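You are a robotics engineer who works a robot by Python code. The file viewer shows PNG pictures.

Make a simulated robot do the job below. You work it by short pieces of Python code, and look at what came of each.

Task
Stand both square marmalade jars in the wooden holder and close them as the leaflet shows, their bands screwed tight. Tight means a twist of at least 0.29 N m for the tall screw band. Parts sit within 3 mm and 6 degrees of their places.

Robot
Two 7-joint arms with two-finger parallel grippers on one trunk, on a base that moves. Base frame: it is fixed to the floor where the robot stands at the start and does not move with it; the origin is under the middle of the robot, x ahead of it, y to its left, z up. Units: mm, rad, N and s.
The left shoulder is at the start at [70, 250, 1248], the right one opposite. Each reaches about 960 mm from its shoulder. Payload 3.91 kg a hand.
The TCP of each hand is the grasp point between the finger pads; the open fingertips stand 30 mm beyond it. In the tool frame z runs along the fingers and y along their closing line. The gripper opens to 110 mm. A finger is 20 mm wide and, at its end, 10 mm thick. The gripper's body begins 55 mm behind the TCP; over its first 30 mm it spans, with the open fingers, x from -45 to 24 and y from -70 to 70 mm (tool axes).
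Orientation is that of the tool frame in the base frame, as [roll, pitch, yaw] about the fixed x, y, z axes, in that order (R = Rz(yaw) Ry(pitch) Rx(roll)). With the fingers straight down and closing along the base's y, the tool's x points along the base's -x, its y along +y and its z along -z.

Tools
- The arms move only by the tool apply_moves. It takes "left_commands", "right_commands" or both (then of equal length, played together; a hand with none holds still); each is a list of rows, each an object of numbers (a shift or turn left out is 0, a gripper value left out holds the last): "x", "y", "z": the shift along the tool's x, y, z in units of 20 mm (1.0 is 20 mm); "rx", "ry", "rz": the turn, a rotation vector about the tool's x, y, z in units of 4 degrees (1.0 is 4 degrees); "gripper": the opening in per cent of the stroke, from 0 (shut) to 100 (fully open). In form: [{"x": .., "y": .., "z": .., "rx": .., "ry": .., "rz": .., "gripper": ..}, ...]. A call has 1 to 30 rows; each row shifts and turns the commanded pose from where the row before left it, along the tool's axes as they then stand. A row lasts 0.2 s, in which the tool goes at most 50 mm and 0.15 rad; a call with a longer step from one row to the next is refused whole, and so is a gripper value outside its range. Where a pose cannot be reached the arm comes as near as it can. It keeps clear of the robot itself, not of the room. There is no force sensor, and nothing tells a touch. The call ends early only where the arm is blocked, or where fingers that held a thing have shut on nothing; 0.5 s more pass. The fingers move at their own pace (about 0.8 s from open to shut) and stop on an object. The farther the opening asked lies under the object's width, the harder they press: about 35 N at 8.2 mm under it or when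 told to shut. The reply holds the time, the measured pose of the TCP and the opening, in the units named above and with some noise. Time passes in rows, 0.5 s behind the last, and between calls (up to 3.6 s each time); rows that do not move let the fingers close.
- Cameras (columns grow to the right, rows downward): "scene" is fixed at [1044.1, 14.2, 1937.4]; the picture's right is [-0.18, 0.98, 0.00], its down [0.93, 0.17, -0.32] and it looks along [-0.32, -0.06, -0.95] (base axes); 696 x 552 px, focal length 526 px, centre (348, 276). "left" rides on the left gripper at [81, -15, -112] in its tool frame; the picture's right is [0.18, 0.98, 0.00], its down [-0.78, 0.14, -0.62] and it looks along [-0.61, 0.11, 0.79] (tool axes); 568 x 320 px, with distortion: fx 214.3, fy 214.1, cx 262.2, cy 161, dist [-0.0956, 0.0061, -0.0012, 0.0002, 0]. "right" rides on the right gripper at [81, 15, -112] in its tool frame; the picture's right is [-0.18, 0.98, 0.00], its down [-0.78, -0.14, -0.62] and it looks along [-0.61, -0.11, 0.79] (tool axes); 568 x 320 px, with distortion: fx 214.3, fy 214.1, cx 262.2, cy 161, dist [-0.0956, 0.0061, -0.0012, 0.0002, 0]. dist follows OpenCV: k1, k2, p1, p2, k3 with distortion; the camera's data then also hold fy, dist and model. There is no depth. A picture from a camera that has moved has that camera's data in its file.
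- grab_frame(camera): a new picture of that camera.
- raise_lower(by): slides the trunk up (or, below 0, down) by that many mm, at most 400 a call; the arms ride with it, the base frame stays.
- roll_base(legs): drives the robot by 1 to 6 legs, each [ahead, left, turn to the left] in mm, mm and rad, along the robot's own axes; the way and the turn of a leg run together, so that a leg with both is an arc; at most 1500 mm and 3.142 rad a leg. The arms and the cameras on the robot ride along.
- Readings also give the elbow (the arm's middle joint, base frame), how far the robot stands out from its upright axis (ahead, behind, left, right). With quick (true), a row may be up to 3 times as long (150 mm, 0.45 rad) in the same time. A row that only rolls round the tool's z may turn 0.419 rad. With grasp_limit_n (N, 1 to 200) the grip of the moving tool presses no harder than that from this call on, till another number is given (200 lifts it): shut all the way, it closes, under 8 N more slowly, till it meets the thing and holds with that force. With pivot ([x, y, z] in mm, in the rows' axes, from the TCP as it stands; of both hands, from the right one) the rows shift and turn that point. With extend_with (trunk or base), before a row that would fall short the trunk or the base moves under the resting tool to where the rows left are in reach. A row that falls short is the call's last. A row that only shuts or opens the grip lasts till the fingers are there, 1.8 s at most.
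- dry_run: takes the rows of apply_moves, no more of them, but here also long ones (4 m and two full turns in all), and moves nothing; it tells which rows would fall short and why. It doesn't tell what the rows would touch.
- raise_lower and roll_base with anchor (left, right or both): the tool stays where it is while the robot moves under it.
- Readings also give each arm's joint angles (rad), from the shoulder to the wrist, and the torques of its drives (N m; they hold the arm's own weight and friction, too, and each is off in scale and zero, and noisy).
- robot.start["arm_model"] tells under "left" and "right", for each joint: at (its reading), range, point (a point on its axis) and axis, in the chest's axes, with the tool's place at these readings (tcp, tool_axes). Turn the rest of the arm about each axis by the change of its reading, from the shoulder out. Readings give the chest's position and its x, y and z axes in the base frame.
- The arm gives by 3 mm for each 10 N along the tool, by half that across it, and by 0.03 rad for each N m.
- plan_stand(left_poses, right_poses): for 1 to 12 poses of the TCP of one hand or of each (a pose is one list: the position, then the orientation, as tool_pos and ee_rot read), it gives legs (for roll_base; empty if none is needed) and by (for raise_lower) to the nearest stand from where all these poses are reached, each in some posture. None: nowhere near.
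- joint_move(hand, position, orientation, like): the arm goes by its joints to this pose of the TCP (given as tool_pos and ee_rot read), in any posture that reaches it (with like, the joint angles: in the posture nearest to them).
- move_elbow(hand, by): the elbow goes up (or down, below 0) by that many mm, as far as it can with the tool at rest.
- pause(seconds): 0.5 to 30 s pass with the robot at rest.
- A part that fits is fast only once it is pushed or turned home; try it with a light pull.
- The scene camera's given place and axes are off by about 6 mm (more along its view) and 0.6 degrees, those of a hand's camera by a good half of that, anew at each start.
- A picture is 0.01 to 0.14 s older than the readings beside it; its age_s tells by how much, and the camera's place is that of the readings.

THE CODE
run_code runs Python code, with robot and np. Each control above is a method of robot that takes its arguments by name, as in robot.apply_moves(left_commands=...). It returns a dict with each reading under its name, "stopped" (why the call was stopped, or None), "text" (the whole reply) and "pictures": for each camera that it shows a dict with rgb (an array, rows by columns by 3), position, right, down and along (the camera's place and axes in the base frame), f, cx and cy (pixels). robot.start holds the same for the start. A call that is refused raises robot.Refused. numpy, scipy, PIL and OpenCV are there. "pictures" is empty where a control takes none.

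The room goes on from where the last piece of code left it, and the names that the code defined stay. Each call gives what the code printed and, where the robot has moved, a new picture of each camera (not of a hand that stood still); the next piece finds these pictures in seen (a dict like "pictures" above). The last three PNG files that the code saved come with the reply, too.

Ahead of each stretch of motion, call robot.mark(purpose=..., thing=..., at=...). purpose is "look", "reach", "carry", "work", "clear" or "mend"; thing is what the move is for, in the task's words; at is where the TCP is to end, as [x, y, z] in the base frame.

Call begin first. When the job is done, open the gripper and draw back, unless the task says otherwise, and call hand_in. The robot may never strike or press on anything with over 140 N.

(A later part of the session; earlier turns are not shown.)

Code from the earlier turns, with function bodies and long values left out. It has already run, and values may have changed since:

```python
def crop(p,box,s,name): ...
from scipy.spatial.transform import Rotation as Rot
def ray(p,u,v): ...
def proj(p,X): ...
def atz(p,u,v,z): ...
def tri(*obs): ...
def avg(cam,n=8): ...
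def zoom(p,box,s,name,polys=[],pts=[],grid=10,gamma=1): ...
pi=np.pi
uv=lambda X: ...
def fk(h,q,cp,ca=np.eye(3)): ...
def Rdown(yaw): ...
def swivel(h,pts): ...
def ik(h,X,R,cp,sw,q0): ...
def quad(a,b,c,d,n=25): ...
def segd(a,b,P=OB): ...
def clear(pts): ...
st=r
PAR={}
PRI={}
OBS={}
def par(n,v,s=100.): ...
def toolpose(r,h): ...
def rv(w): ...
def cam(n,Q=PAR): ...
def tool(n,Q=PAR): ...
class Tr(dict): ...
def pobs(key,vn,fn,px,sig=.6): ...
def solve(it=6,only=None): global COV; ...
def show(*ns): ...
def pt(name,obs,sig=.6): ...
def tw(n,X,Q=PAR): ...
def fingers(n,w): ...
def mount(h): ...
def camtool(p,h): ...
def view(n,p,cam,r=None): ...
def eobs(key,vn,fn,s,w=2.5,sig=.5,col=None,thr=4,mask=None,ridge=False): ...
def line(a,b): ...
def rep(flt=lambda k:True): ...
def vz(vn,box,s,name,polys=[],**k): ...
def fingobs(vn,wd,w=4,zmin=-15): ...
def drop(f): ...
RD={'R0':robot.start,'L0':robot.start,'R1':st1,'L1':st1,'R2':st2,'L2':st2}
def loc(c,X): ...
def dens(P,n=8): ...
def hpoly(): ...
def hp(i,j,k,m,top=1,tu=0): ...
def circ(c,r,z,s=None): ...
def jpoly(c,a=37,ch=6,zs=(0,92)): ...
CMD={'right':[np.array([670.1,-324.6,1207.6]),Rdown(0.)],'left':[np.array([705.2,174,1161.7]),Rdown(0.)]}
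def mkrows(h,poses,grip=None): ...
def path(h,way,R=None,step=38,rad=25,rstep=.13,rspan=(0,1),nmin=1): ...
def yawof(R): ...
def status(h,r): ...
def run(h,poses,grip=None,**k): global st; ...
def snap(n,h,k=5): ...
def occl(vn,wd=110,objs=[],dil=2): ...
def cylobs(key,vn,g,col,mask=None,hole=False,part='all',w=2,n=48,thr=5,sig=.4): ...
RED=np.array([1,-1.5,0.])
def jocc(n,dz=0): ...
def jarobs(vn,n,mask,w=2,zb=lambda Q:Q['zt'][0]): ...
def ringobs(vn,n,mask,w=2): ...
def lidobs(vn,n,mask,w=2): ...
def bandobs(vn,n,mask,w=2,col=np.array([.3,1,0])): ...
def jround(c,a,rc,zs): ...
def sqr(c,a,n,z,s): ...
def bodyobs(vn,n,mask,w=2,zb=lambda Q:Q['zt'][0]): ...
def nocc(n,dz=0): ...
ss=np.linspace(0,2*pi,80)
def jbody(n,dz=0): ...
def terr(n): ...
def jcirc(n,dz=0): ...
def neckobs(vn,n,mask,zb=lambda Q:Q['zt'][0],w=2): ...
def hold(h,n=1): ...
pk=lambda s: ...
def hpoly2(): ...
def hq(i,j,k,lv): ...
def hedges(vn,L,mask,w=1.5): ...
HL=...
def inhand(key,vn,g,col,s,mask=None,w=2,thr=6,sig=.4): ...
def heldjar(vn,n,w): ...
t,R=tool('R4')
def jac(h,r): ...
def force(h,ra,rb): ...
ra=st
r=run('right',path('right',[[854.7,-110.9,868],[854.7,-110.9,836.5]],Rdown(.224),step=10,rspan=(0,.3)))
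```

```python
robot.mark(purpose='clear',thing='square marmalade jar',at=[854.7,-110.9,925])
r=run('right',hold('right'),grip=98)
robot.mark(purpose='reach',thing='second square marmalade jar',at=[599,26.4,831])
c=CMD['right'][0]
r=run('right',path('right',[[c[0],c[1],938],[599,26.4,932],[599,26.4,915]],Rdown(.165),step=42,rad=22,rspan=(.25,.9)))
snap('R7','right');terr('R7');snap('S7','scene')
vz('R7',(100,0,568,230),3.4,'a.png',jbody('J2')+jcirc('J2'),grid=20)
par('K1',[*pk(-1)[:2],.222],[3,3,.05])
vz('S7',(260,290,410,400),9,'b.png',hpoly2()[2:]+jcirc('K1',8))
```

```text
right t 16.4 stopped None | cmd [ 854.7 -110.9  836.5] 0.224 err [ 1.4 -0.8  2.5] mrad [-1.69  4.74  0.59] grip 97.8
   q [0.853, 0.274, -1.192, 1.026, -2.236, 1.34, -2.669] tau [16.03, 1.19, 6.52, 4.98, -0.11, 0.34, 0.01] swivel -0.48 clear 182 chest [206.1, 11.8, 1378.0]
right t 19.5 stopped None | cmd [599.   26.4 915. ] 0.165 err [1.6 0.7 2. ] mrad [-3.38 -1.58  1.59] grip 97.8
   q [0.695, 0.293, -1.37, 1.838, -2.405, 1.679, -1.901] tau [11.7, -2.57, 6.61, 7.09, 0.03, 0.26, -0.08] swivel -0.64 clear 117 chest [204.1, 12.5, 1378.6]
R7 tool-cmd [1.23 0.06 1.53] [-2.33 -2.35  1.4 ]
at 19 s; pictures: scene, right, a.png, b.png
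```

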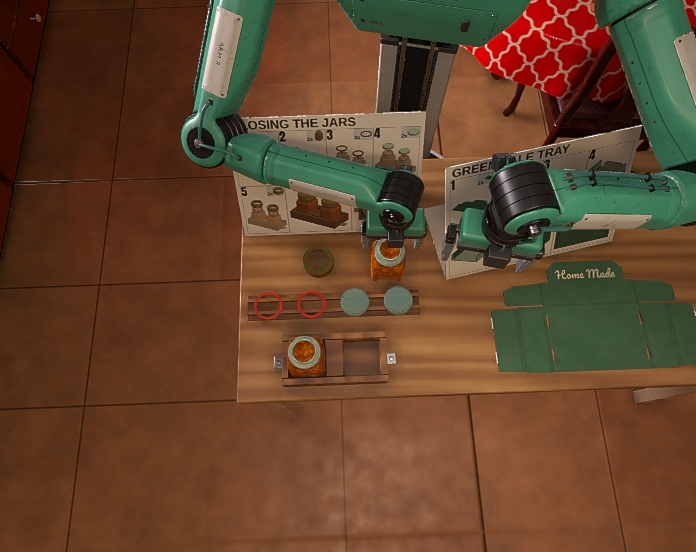

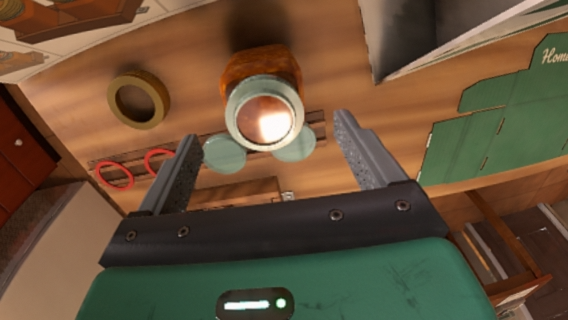

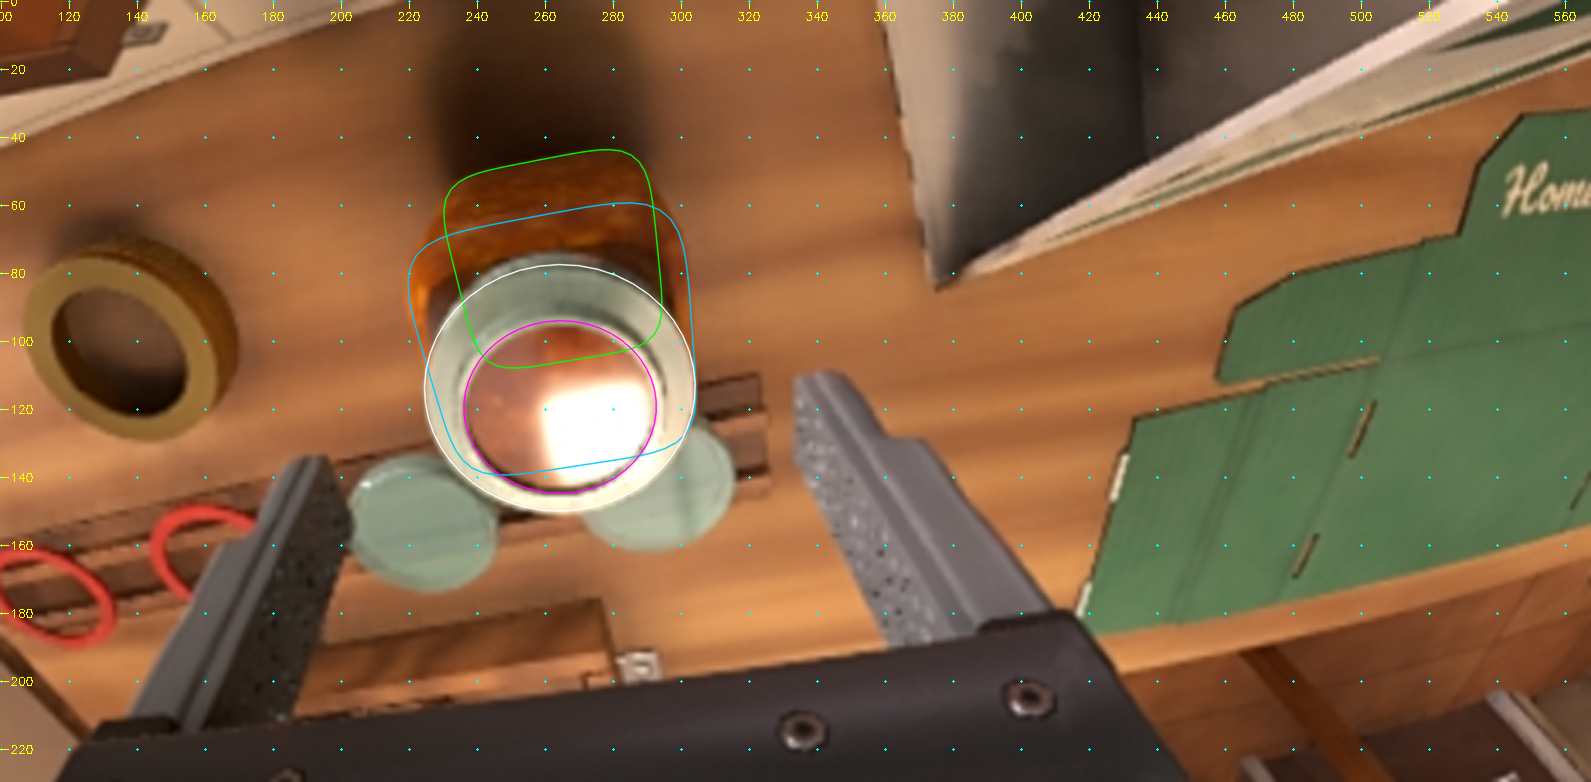

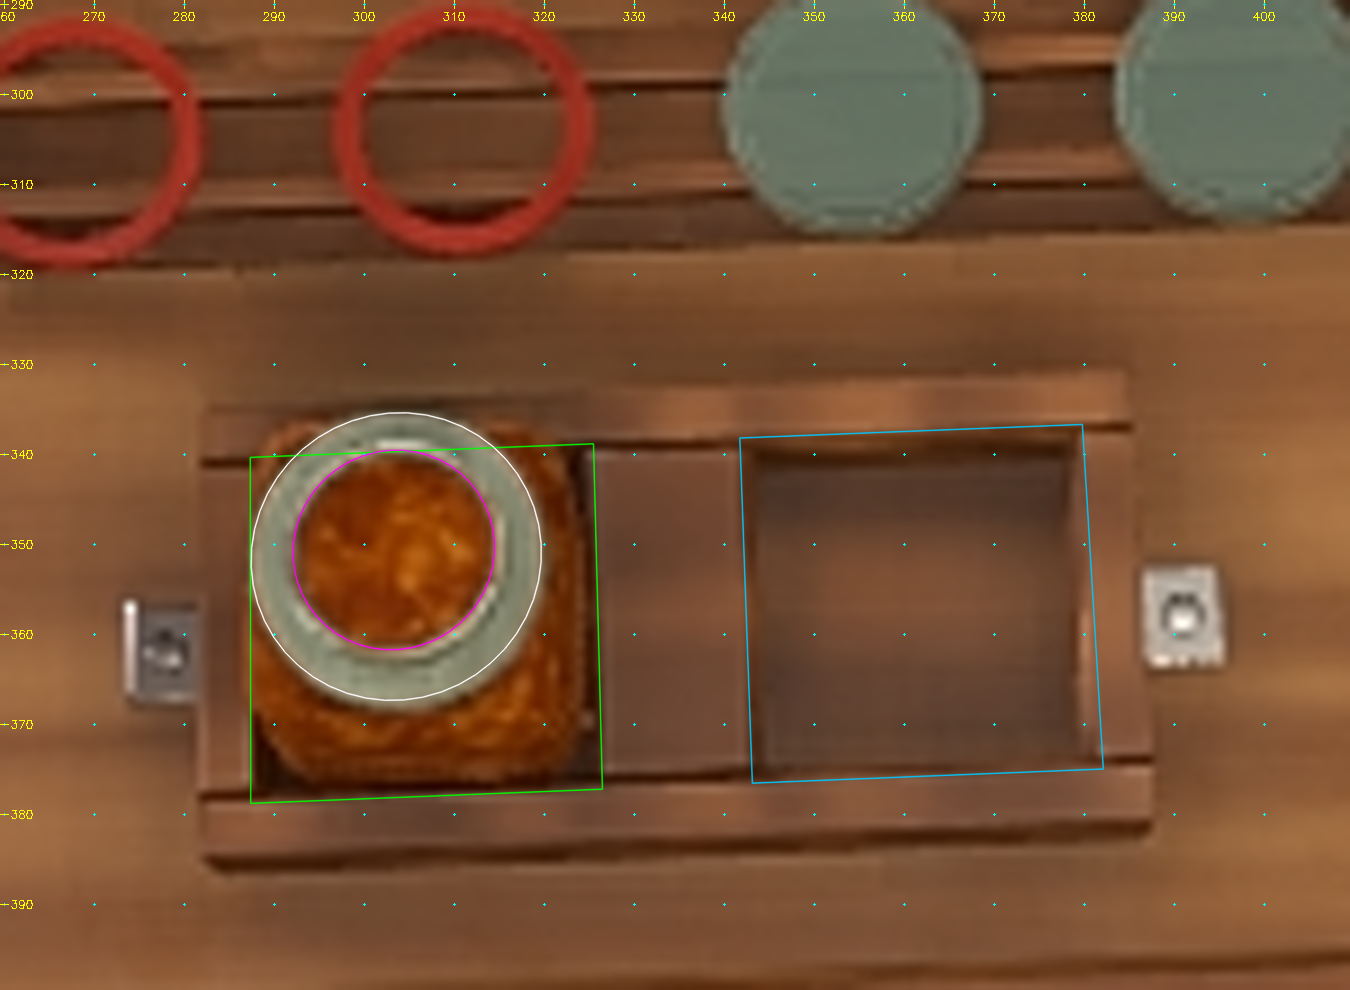

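```python
pt('gBL',[('R7',375.5,85.5)],1);pt('sR',[('R7',288,195.3)])
HL6=HL
for w in(2.5,1.5):
    vn='R7';m0=occl(vn,98);m1=occl(vn,98,objs=[jocc('J2')])
    jarobs(vn,'J2',lambda px:m0(px)&~((px[:,0]>255)&(px[:,1]>108)),w);bodyobs(vn,'J2',occl(vn,98,objs=[nocc('J2')],dil=1),w);fingobs(vn,98,w)
    for n in['L1','L2']:lidobs(vn,n,m1,w)
    for n in['G1','G2']:ringobs(vn,n,m1,w)
    bandobs(vn,'B1',m1,w,np.array([-.5,1,-.5]))
    hedges('R6',HL,None,w)
    solve(3)
show('m_right','v_R6','v_R7','H','Hp','zt','J2','B1','Bd');rep(lambda k:k[1]=='R7');terr('R7');terr('R6');print(PAR['J2'][2])
cS=cam('S0')
jTR=atz(cS,425.5,111.5,1015);gTL=atz(cS,445,166.5,1015);gTR=atz(cS,641,126,1015);gBR=atz(cS,612,241,756);print(PAR['jTL'],jTR,gTL,gTR,gBR)
OB=np.r_[quad(PAR['jTL'],jTR,PAR['jBR'],PAR['jBR']+PAR['jTL']-jTR),quad(gTL,gTR,gBR,PAR['gBL'])]
def clear(pts): return min(segd(pts[1],pts[3],OB),segd(pts[3],pts[5],OB))
cp=np.array(st['chest position'])
for sw in[-.7,-.6,-.5,-.3]:
    q,e=ik('right',np.array([599,26,831.]),Rdown(.165),cp,sw,st['right_joint angles']);pts=fk('right',q,cp)[2];print(sw,pts[3],clear(pts))
print(st['right_elbow'])
```

```text
m_right [-2.34 -2.06  4.   -3.44  3.59  3.98] +- [0.12 0.31 1.16 0.91 0.71 0.63]
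v_R6 [-1.17  0.17 -0.48  0.1  -0.87  0.2 ] +- [0.29 0.28 0.34 0.9  0.94 0.83]
v_R7 [-0.3   0.7   0.46 -1.41  1.46  0.01] +- [0.28 0.28 0.33 0.82 0.85 0.78]
H [842.05 -52.59   0.22] +- [0.68 0.3  0.  ]
Hp [38.63 42.25  6.98  3.  ] +- [0.54 0.11 1.41 0.75]
zt [753.] +- [1.52]
J2 [599.88  26.48   0.15] +- [0.63 0.27 0.01]
B1 [ 618.75 -135.79] +- [0.64 0.35]
Bd [36.68 25.33 24.25] +- [0.12 0.12 1.16]
J2m/R7 n22 -0.20~0.40; J2s/R7 n9 0.05~0.18; J2bb/R7 n17 0.40~0.35; J2bt/R7 n17 -0.44~0.43; fb-1/R7 n15 -0.07~0.42; ft-1/R7 n8 -0.10~0.17; ff-1/R7 n4 -0.13~0.32; fb1/R7 n16 0.10~0.35; ft1/R7 n8 0.12~0.26; ff1/R7 n4 0.18~0.23; L1o/R7 n30 -0.01~0.28; L2o/R7 n24 -0.03~0.30; G1o/R7 n48 0.19~0.25; G1i/R7 n47 -0.13~0.32; G2o/R7 n20 0.13~0.27; G2i/R7 n18 -0.31~0.45
R7 tool-cmd [0.56 0.11 1.51] [-2.68 -1.66  1.22]
R6 tool-cmd [ 0.48 -0.74  2.46] [-1.21  3.45  0.33]
0.15466805842527787
[ 435.9  -359.87 1015.02] [ 343.58   50.66 1015.  ] [ 466.05  106.36 1015.  ] [ 299.54  490.1  1015.  ] [435.86 554.1  756.  ]
-0.7 [ 487.32 -325.64 1054.93] 70.28469259815562
-0.6 [ 508.26 -329.7  1071.19] 95.56361570607027
-0.5 [ 528.58 -331.42 1088.6 ] 121.71053504042422
-0.3 [ 566.59 -327.78 1126.18] 150.4098727310688
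[520.3, -337.6, 1084.9]
at 19 s; pictures: none, as the robot has not moved
```

```python
r=robot.move_elbow(hand='right',by=90);st=r;status('right',r)
t,R=toolpose(r,'right');print(t)
```

```text
right t 20.6 stopped None | cmd [599.   26.4 915. ] 0.165 err [0.4 0.9 1.7] mrad [-3.05 -3.55  1.59] grip 97.8
   q [1.019, 0.3, -1.728, 1.84, -2.178, 1.429, -1.681] tau [13.37, -1.26, 8.42, 3.85, 0.04, 0.3, -0.05] swivel -0.24 clear 177 chest [204.6, 12.9, 1378.1]
[599.4  27.3 916.7]
at 21 s; pictures: scene
```

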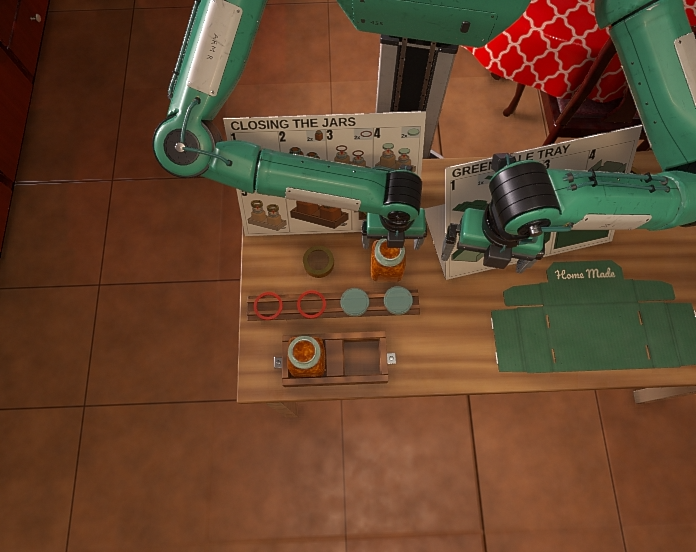

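```python
CMD['right'][0]=CMD['right'][0]+[.6,0,1.2]
r=run('right',path('right',[[599.8,26.5,831]],Rdown(.158),step=28))
r=run('right',hold('right'),grip=0)
assert 72<r['right_gripper_width']<80
P2=pk(1);print(P2)
robot.mark(purpose='carry',thing='second square marmalade jar',at=[float(P2[0]),float(P2[1]),838])
c=CMD['right'][0]
r=run('right',path('right',[c+[0,0,62],P2+[0,0,893],P2+[0,0,880]],Rdown(.223),step=34,rad=40,rspan=(.15,.9)))
snap('R8','right');terr('R8')
par('I2',[0,0,78],[5,5,1.5])
HL2=[('n1',(-1,-1,-1,'top'),(-1,-1,1,'top'),-1),('nm',(-1,-1,1,'top'),(-1,1,-1,'top'),-1),('n2',(-1,1,-1,'top'),(-1,1,1,'top'),-1),('l2',(-1,1,-1,'top'),(-.6,1,-1,'top'),1),('r2',(-1,1,1,'top'),(-.4,1,1,'top'),-1)]
for w in(2.5,1.5):
    hedges('R8',HL2,None,w);heldjar('R8','I2',w);solve(3)
show('H','I1','I2');rep(lambda k:k[1]=='R8');terr('R8');print(pk(1),tw('R8',PAR['I2']))
vz('R8',(60,0,460,215),4,'a.png',hpoly2(),gamma=.7,grid=20)
```

```text
right t 22.6 stopped None | cmd [599.8  26.5 831. ] 0.158 err [ 0.9  1.1 -0.2] mrad [-1.06  2.87  2.59] grip 97.8
   q [0.923, 0.269, -1.791, 1.653, -2.257, 1.285, -1.742] tau [13.14, -1.51, 7.61, 4.99, 0.04, 0.42, -0.01] swivel -0.23 clear 150 chest [204.2, 12.6, 1378.1]
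right t 23.6 stopped None | cmd [599.8  26.5 831. ] 0.158 err [0.8 1.1 0.1] mrad [-3.04  2.55  2.6 ] grip 75.8
   q [0.923, 0.269, -1.791, 1.653, -2.255, 1.286, -1.742] tau [13.48, -1.46, 7.06, 4.8, -0.44, 0.72, 0.0] swivel -0.23 clear 150 chest [204.2, 12.9, 1378.1]
[828.78   6.15   0.  ]
right t 26.6 stopped None | cmd [828.78   6.15 880.  ] 0.223 err [-0.08 -0.05 -1.2 ] mrad [-1.77  0.63 -5.41] grip 75.8
   q [1.101, 0.154, -1.634, 1.094, -1.943, 1.248, -2.342] tau [19.97, -4.08, 9.59, 3.44, -0.2, 0.4, -0.01] swivel -0.13 clear 257 chest [206.2, 13.0, 1378.8]
R8 tool-cmd [ 0.34 -0.22 -0.67] [-2.41 -0.07 -5.48]
H [841.91 -52.74   0.22] +- [0.6  0.25 0.  ]
I1 [ 0.47  0.24 77.94] +- [0.62 0.15 1.16]
I2 [ 1.21  0.1  78.44] +- [0.58 0.13 1.08]
hn1/R8 n12 0.02~0.13; hnm/R8 n12 0.03~0.15; hn2/R8 n12 -0.05~0.21; hl2/R8 n11 -0.01~0.17; hr2/R8 n12 -0.00~0.25; I2m/R8 n16 0.02~0.16; I2s/R8 n12 -0.01~0.23; I2c/R8 n14 0.19~0.61
R8 tool-cmd [ 0.25  0.03 -0.66] [-2.36 -0.04 -5.27]
[828.67   5.94   0.  ] [[827.82   5.82 800.91]]
at 27 s; pictures: scene, right, a.png
```

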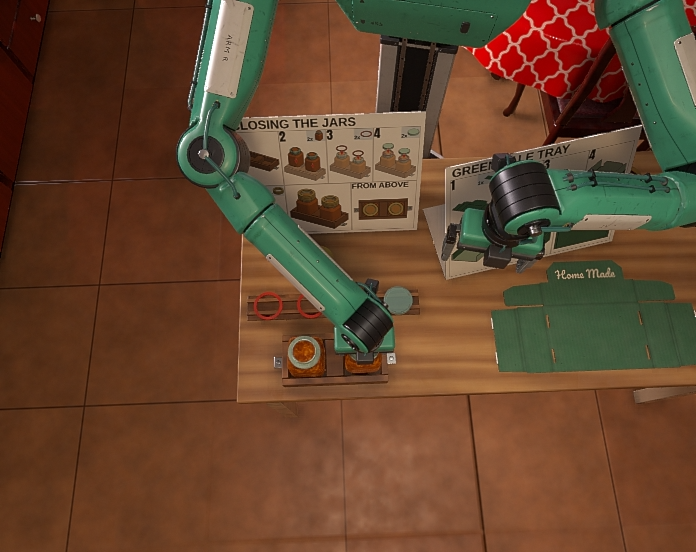

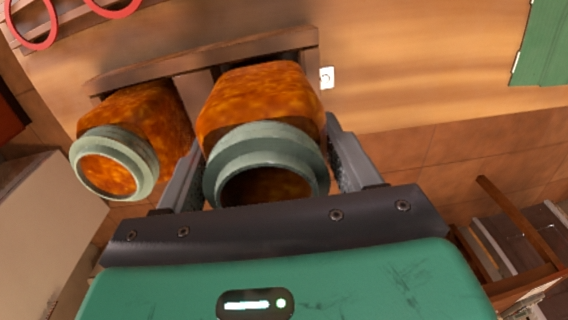

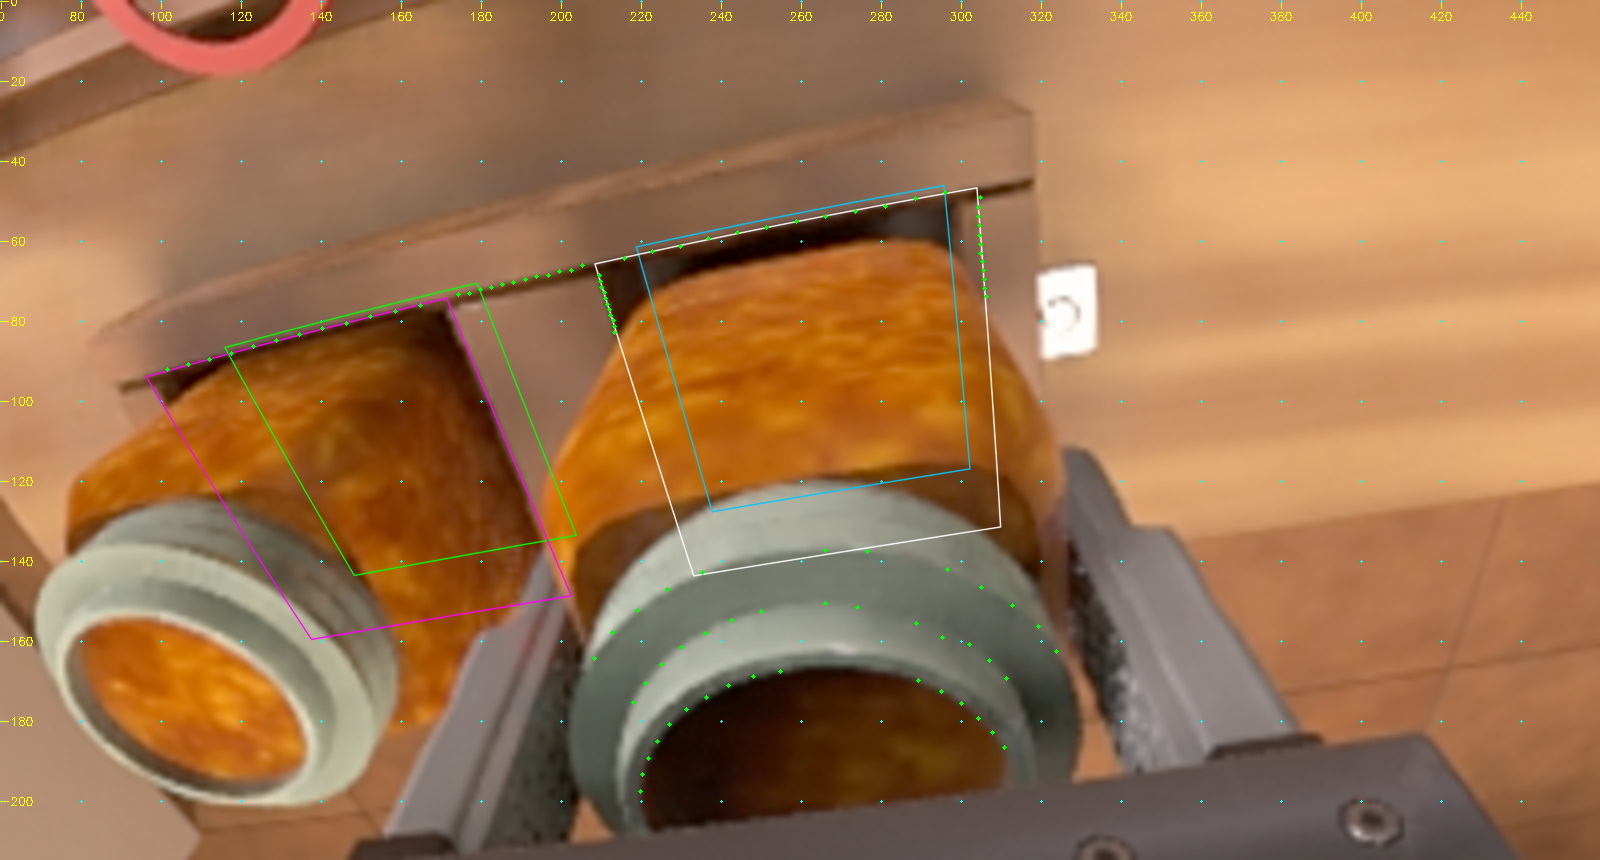

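```python
ra=st
r=run('right',path('right',[[829.5,6.2,868],[829.5,6.2,837.5]],Rdown(.225),step=11,rspan=(0,.3)))
print(force('right',ra,r))
assert r['right_tool_pos'][2]<841.5
robot.mark(purpose='clear',thing='second square marmalade jar',at=[829.5,6.2,930])
r=run('right',hold('right'),grip=88)
G=PAR['G1'];robot.mark(purpose='reach',thing='first rubber ring',at=[float(G[0]),float(G[1]),794])
YG=.222-pi/2
c=CMD['right'][0]
ps=path('right',[[c[0],c[1],938],[*G,930],[*G,822]],Rdown(YG),step=42,rad=24,rspan=(.17,.97),rstep=.145);print(len(ps))
r=run('right',ps)
snap('R9','right');terr('R9');snap('S9','scene')
def gcirc(n): 
    d=PAR['Gd'];z=PAR['zt'][0]+d[2];return [circ(PAR[n],d[0],z+d[3]),circ(PAR[n],d[1],z+d[3])]
vz('R9',(150,0,450,215),5,'a.png',gcirc('G1'),grid=20)
par('K2',[*pk(1)[:2],.222],[3,3,.05])
vz('S9',(260,290,410,400),9,'b.png',hpoly2()[2:]+jcirc('K1',8)+jcirc('K2',8))
```

```text
right t 28.2 stopped None | cmd [829.5   6.2 837.5] 0.225 err [0.6 0.2 2.8] mrad [-2.    1.59  1.59] grip 75.8
   q [1.052, 0.108, -1.649, 0.974, -1.948, 1.183, -2.407] tau [18.04, -3.55, 6.96, 2.35, -0.2, 0.61, 0.02] swivel -0.13 clear 243 chest [205.1, 11.9, 1378.7]
[0.24 1.01 4.98]
right t 28.9 stopped None | cmd [829.5   6.2 837.5] 0.225 err [1.  0.  0.1] mrad [-2.45  3.54  1.6 ] grip 87.8
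   q [1.049, 0.105, -1.649, 0.965, -1.946, 1.182, -2.414] tau [17.25, -2.68, 6.55, 2.67, -0.17, 0.47, 0.11] swivel -0.13 clear 242 chest [205.3, 11.9, 1378.5]
19
right t 33.8 stopped None | cmd [ 747.71 -227.97  822.  ] -1.349 err [-0.91 -0.33 -0.3 ] mrad [4.3  3.63 2.21] grip 87.8
   q [0.857, 0.681, -1.482, 1.468, -2.107, 1.164, -0.923] tau [14.4, 7.08, 7.55, 4.11, -0.26, 0.44, 0.08] swivel -0.08 clear 187 chest [205.3, 11.5, 1379.3]
R9 tool-cmd [-0.62 -0.17  0.05] [3.28 3.97 2.86]
at 34 s; pictures: scene, right, a.png, b.png
```

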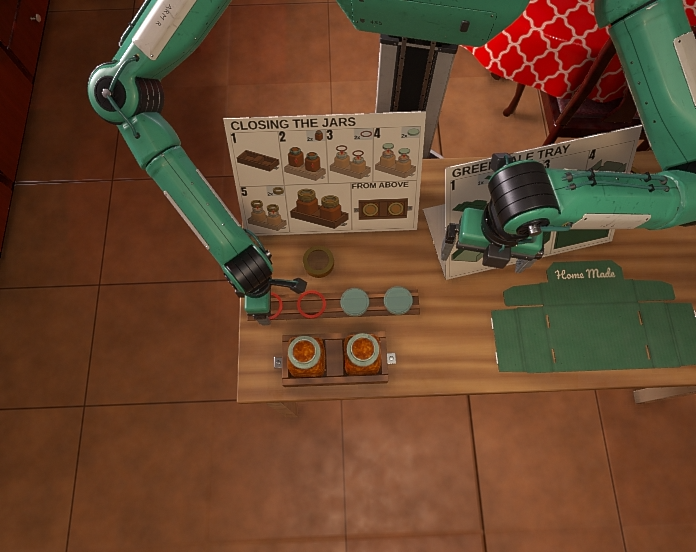

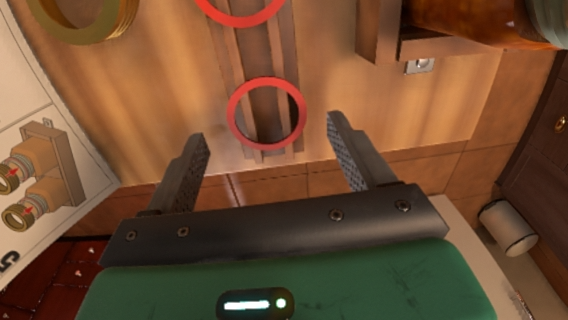

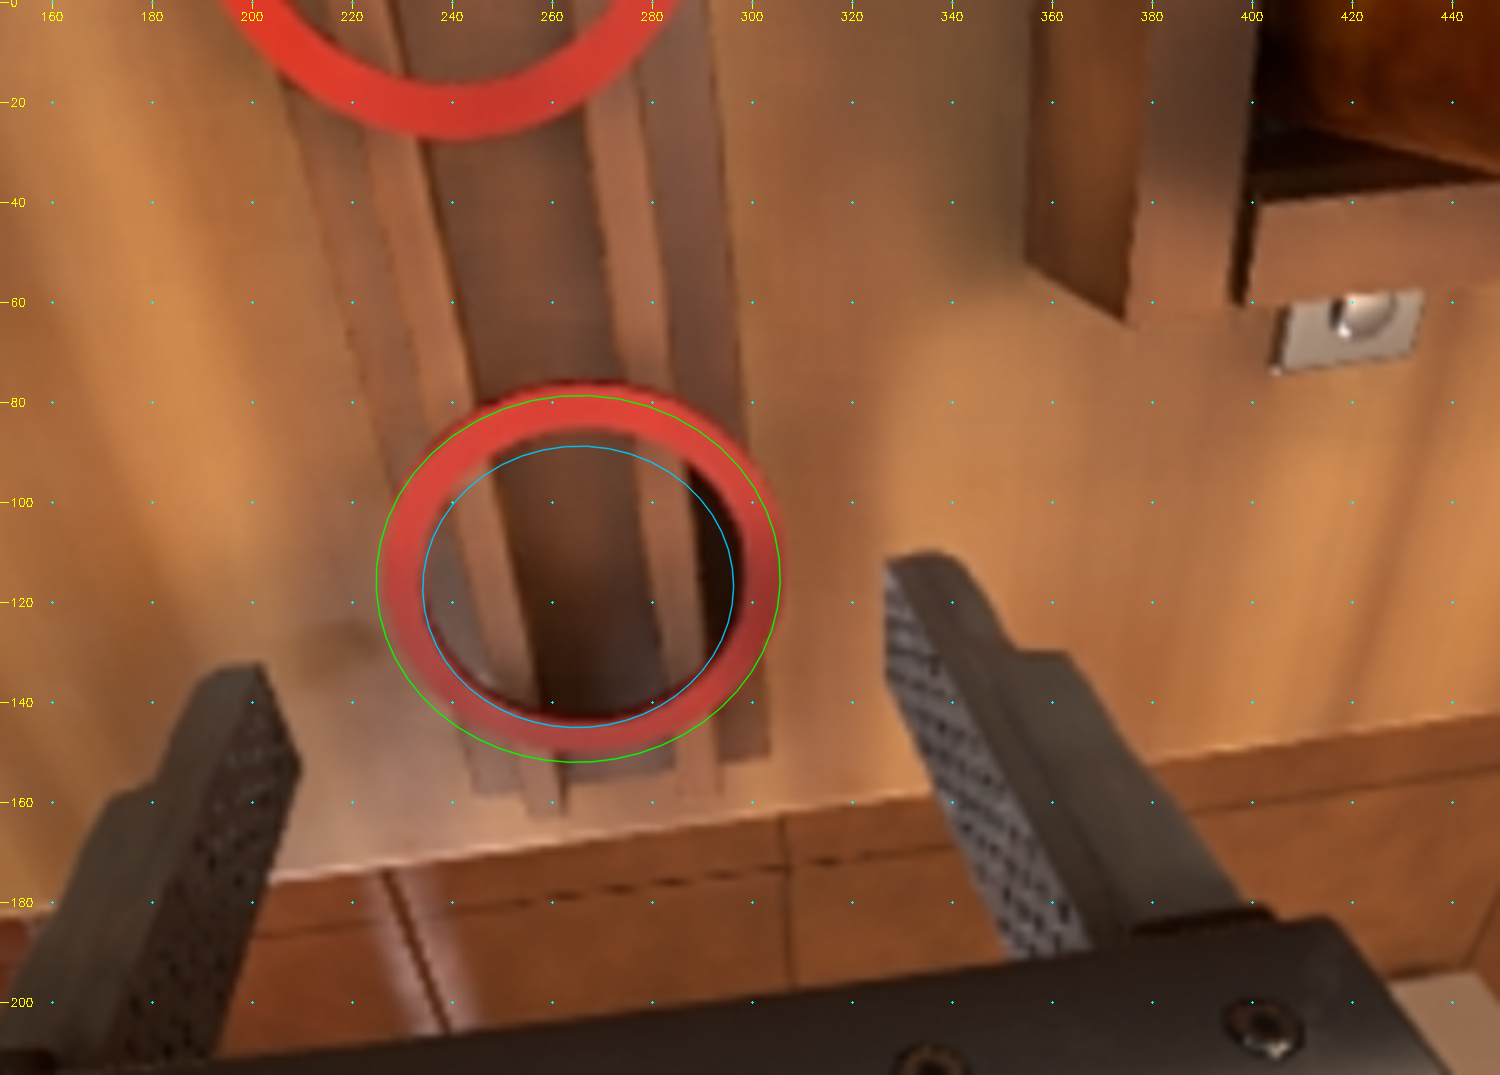

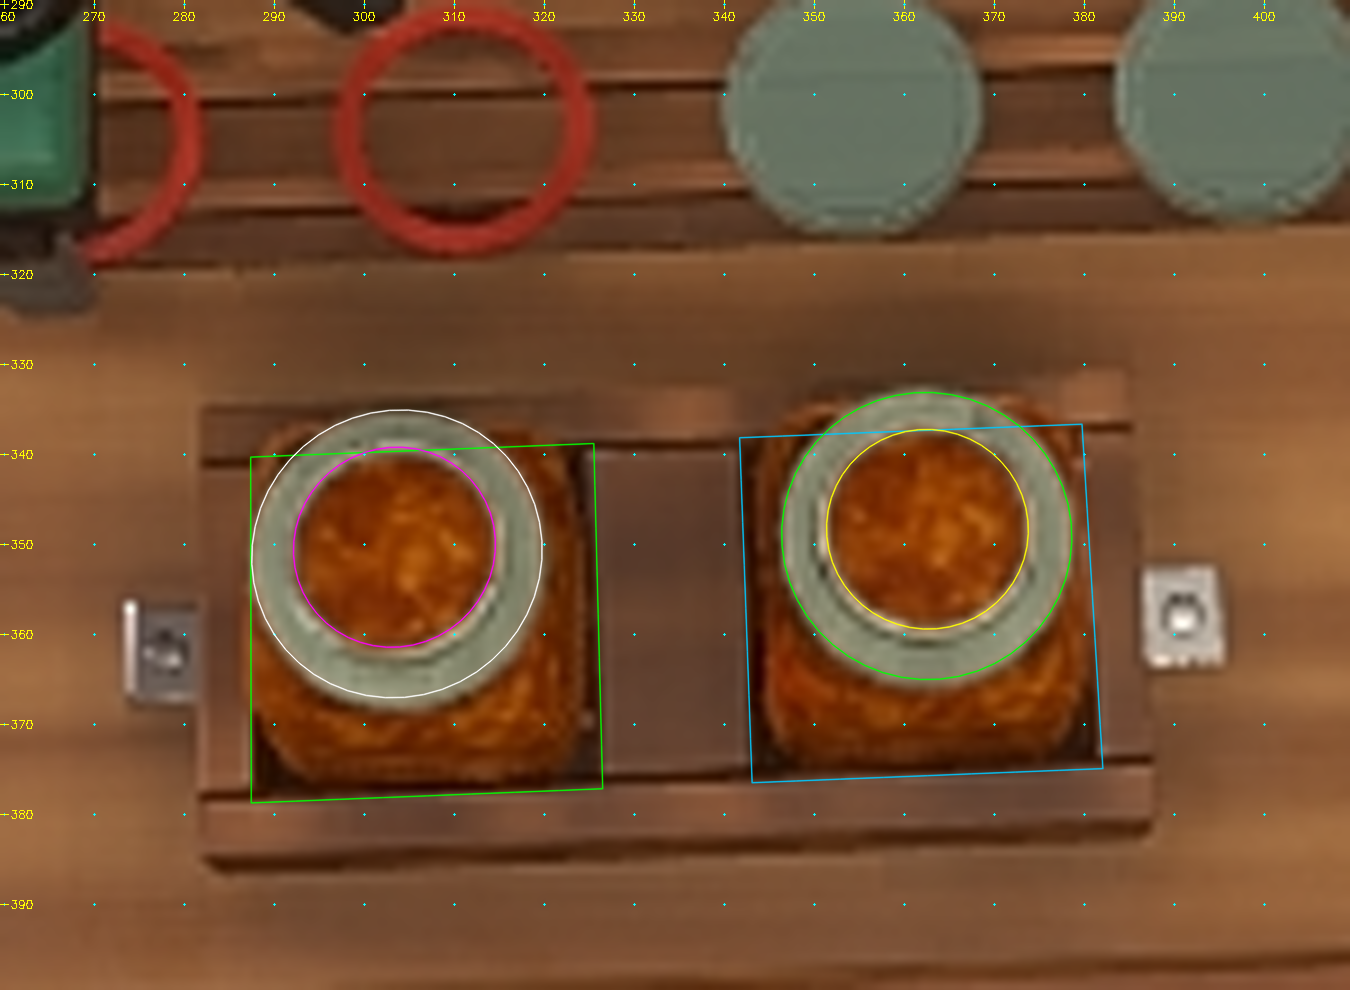

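```python
par('Gf',[33.3,25.6],2)
def ringobs(vn,n,mask,w=2,far=False):
    zb=lambda Q:Q['zt'][0]+Q['Gd'][2];k='Gf' if far else 'Gd'
    cylobs(n+'o',vn,lambda Q:(*Q[n],Q[k][0],zb(Q),zb(Q)+Q['Gd'][3]),-RED,mask,w=w,sig=.5 if far else .35)
    cylobs(n+'i',vn,lambda Q:(*Q[n],Q[k][1],zb(Q),zb(Q)+Q['Gd'][3]),RED,mask,True,w=w,sig=.6 if far else .35)
for vn in['S0','R0','R1','R2','R3','L0','L2','R7']:
    for n in['G1','G2']:ringobs(vn,n,occl(vn,98 if vn=='R7' else 110,objs=[] if vn=='R7' else [jocc('J1'),jocc('J2')]),1.5,True)
for k,px in {(-1,-1,-1,-1,1,1):(375,65),(-1,-1,-1,-1,0,1):(354.5,52.5)}.items():pobs('hp'+str(k),'R9',hp(*k),px,.8)
zk=lambda Q:Q['zt'][0]+Q['Hp'][2]
OBS['floor','z']=lambda Q:(Q['Hp'][2:3]-8.3)/.8
for w in(4,2.5,1.5):
    for n in['G1','G2']:ringobs('R9',n,None,w);ringobs('R8',n,None,w)
    ringobs('R6','G1',None,w);ringobs('R5','G1',None,w);fingobs('R9',87.8,min(w,2))
    for n in['K1','K2']:jarobs('S9',n,None,min(w,2),zk)
    jarobs('R8','K1',occl('R8',76),min(w,2),zk)
    solve(3)
show('m_scene','m_right','fing','v_R9','H','Hp','zt','G1','G2','Gd','Gf','K1','K2','Jd','Jc');rep(lambda k:k[1] in('R9','R8','S9'));terr('R9')
for n in RD:
    if n[0]=='R':print(n,(PAR['v_'+n]-PRI['v_'+n][0])*[1,1,1,1e3,1e3,1e3],PRI['v_'+n][0]*[1,1,1,1e3,1e3,1e3])
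vz('R9',(190,0,350,170),8,'a.png',gcirc('G1'),grid=20)
vz('R8',(60,100,190,210),10,'b.png',jcirc('K1',PAR['Hp'][2]),grid=20)
```

```text
m_scene [ 5.44  4.8   3.44 11.2  -4.9  -3.64] +- [2.82 2.97 1.34 2.49 2.37 1.06]
m_right [-2.35 -2.1   5.02 -3.58  3.8   3.73] +- [0.11 0.27 0.62 0.83 0.65 0.58]
fing [ 9.83 29.86  1.22] +- [0.07 0.39 0.19]
v_R9 [-0.46 -1.   -0.34  1.15 -0.21 -0.29] +- [0.32 0.33 0.33 0.99 0.99 0.9 ]
H [842.59 -52.6    0.22] +- [0.37 0.23 0.  ]
Hp [38.51 42.13  7.21  2.97] +- [0.39 0.09 0.35 0.55]
zt [752.51] +- [0.85]
G1 [ 748.4  -227.67] +- [0.33 0.25]
G2 [ 726.47 -130.1 ] +- [0.33 0.22]
Gd [33.27 26.29 12.71  2.69] +- [0.09 0.08 0.67 0.25]
Gf [33.45 25.57] +- [0.13 0.16]
K1 [ 855.61 -111.01    0.22] +- [0.43 0.36 0.05]
K2 [828.51   6.14   0.22] +- [0.54 0.46 0.05]
Jd [ 22.75 115.69   4.94  32.91 108.87] +- [0.08 0.66 0.28 0.07 0.66]
Jc [25.98 25.  ] +- [0.07 2.  ]
hn1/R8 n12 -0.01~0.13; hnm/R8 n12 0.01~0.15; hn2/R8 n12 -0.06~0.21; hl2/R8 n11 -0.07~0.17; hr2/R8 n12 0.04~0.25; I2m/R8 n16 0.00~0.16; I2s/R8 n12 0.01~0.24; I2c/R8 n14 0.20~0.61; G1o/R9 n48 0.11~0.25; G1i/R9 n46 -0.31~0.39; G1o/R8 n31 -0.02~0.37; G1i/R8 n32 0.11~0.52; G2o/R9 n15 0.64~0.16; G2i/R9 n13 -0.38~0.15; G2o/R8 n14 -0.08~0.30; G2i/R8 n11 0.16~0.40; fb-1/R9 n16 0.09~0.17; ft-1/R9 n8 0.00~0.11; ff-1/R9 n4 -0.10~0.12; fb1/R9 n14 -0.02~0.35; ft1/R9 n7 -0.24~0.05; ff1/R9 n4 0.05~0.05; K1m/S9 n48 0.02~0.14; K1s/S9 n24 -0.05~0.10; K2m/S9 n48 0.06~0.15; K2s/S9 n24 -0.02~0.14; K1m/R8 n48 0.13~0.33; K1s/R8 n17 -0.01~0.45
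R9 tool-cmd [-0.8  -1.    0.06] [3.42 4.08 3.23]
R0 [-0.37  0.37 -0.66  0.01  0.41 -0.2 ] [0. 0. 0. 0. 0. 0.]
R1 [ 0.49  1.17  0.31  1.28 -0.87  0.13] [0. 0. 0. 0. 0. 0.]
R2 [ 1.45 -0.15 -0.12 -1.07 -1.6  -1.19] [0. 0. 0. 0. 0. 0.]
R3 [-0.05 -0.45  0.12  0.31  0.87  0.  ] [ 0.31  0.2  -0.48  1.16  0.63 -0.74]
R4 [ 0.08  0.23 -0.08 -0.59  0.38  1.2 ] [ 0.63 -0.17  0.16  0.4   0.11  1.21]
R5 [ 0.58  0.2   0.19 -0.17 -0.31 -0.52] [-0.05  0.3   0.35  0.11 -0.77  0.06]
R6 [-0.59 -0.22 -0.57  0.34 -0.15 -0.42] [-0.48  0.5   0.08  0.03 -0.76  0.23]
R7 [-0.7   0.13 -0.08 -0.32  0.73 -0.22] [ 0.37  0.64  0.47 -1.05  0.77  0.19]
R8 [-0.07  0.3   0.24 -0.52 -0.25  0.19] [-0.42  0.18 -0.53  0.64  0.7   0.08]
R9 [-0.18 -0.83  0.01  0.13  0.12  0.36] [-0.29 -0.16 -0.35  1.02 -0.33 -0.66]
at 34 s; pictures: a.png, b.png
```

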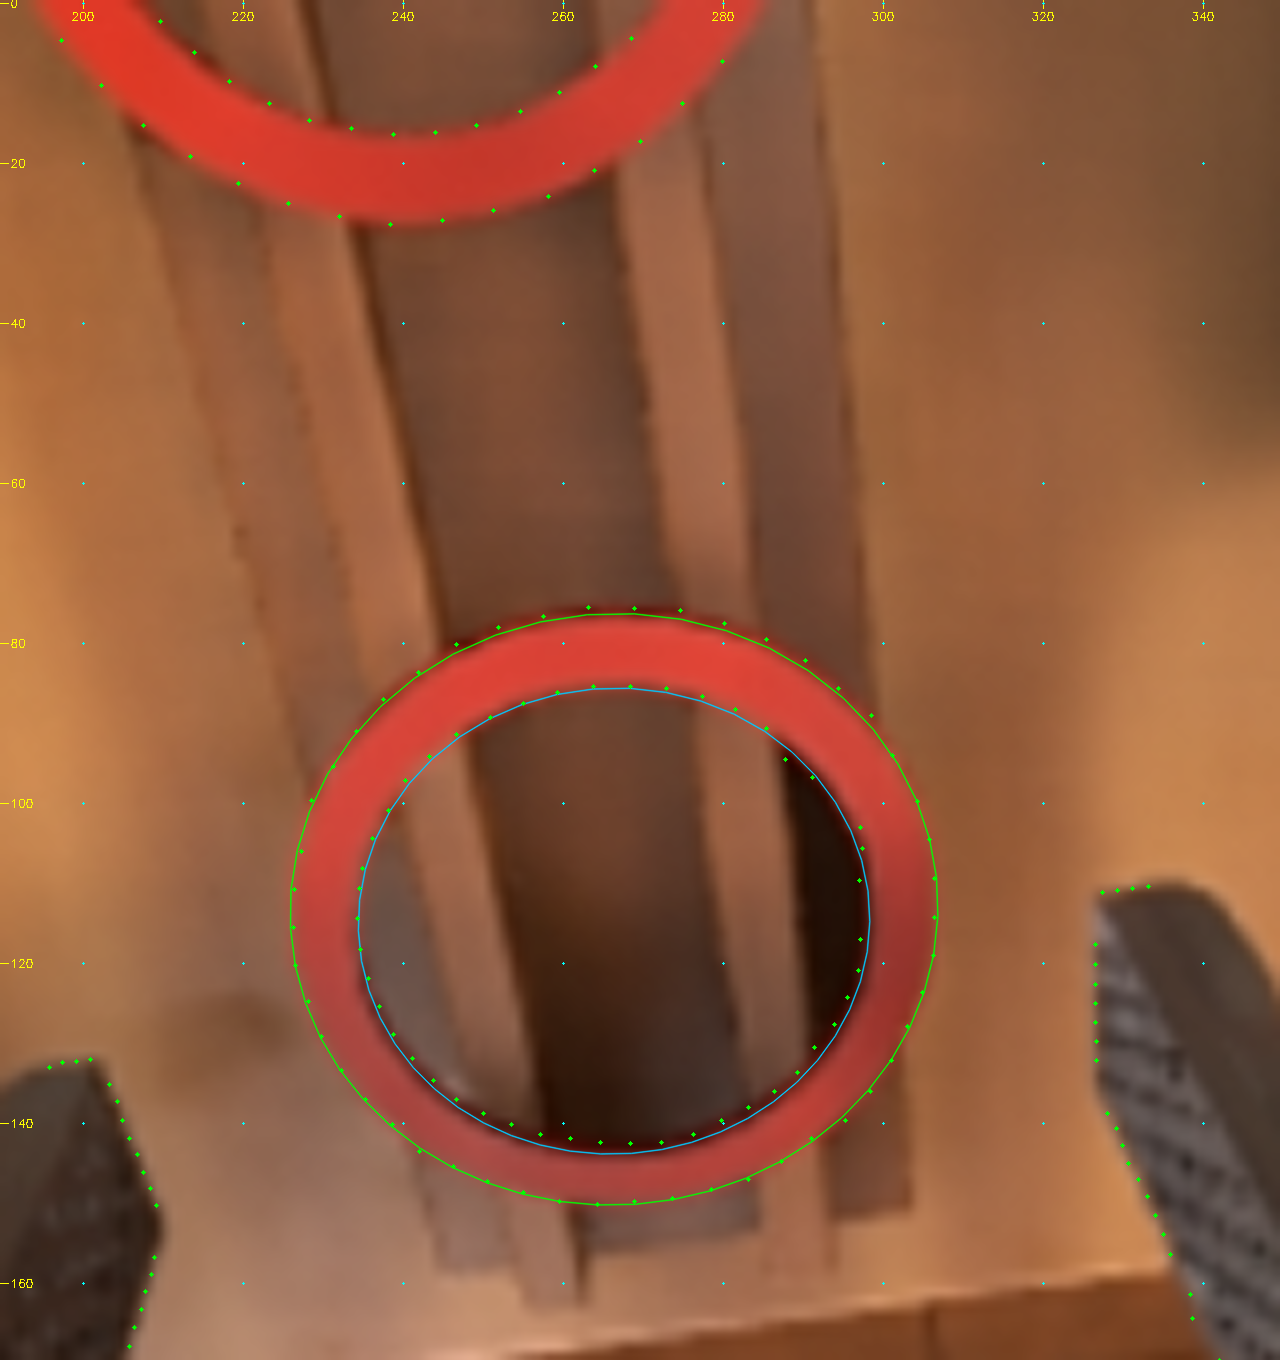

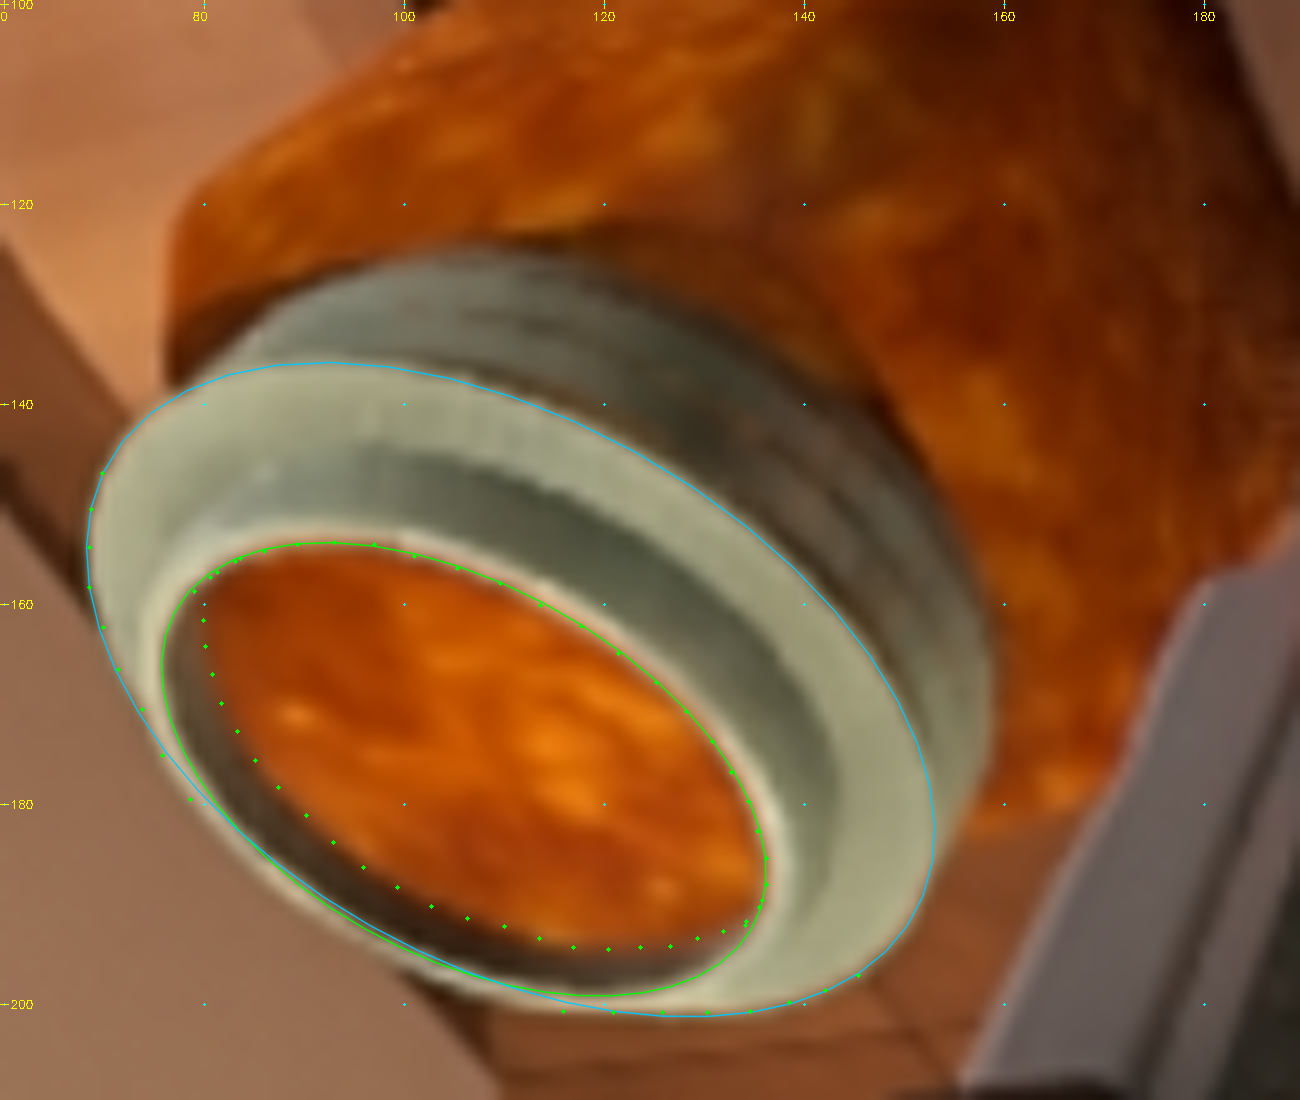

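```python
G=PAR['G1']
r=run('right',path('right',[[G[0]+.5,G[1]+.8,792.5]],step=14),grip=80)
r=run('right',hold('right'),grip=0,grasp_limit_n=8)
snap('R10','right');terr('R10')
vz('R10',(170,60,370,200),7,'a.png',gcirc('G1'),grid=20)
```

```text
right t 34.9 stopped None | cmd [ 748.9  -226.87  792.5 ] -1.349 err [-0.7  -0.03 -0.6 ] mrad [ 4.1   4.59 -5.79] grip 80.0
   q [0.829, 0.642, -1.489, 1.382, -2.115, 1.115, -0.944] tau [13.08, 7.5, 7.33, 3.61, -0.18, 0.32, 0.05] swivel -0.08 clear 175 chest [205.3, 11.6, 1379.3]
right t 36.2 stopped None | cmd [ 748.9  -226.87  792.5 ] -1.349 err [-0.9  -0.23 -0.7 ] mrad [-4.69  2.63 -1.8 ] grip 64.0
   q [0.829, 0.642, -1.492, 1.384, -2.122, 1.119, -0.942] tau [14.49, 7.68, 7.04, 3.74, -0.2, 0.38, 0.08] swivel -0.08 clear 175 chest [205.3, 11.5, 1379.3]
R10 tool-cmd [-0.9  -0.83 -0.42] [-3.93  3.01 -0.82]
at 36 s; pictures: scene, right, a.png
```

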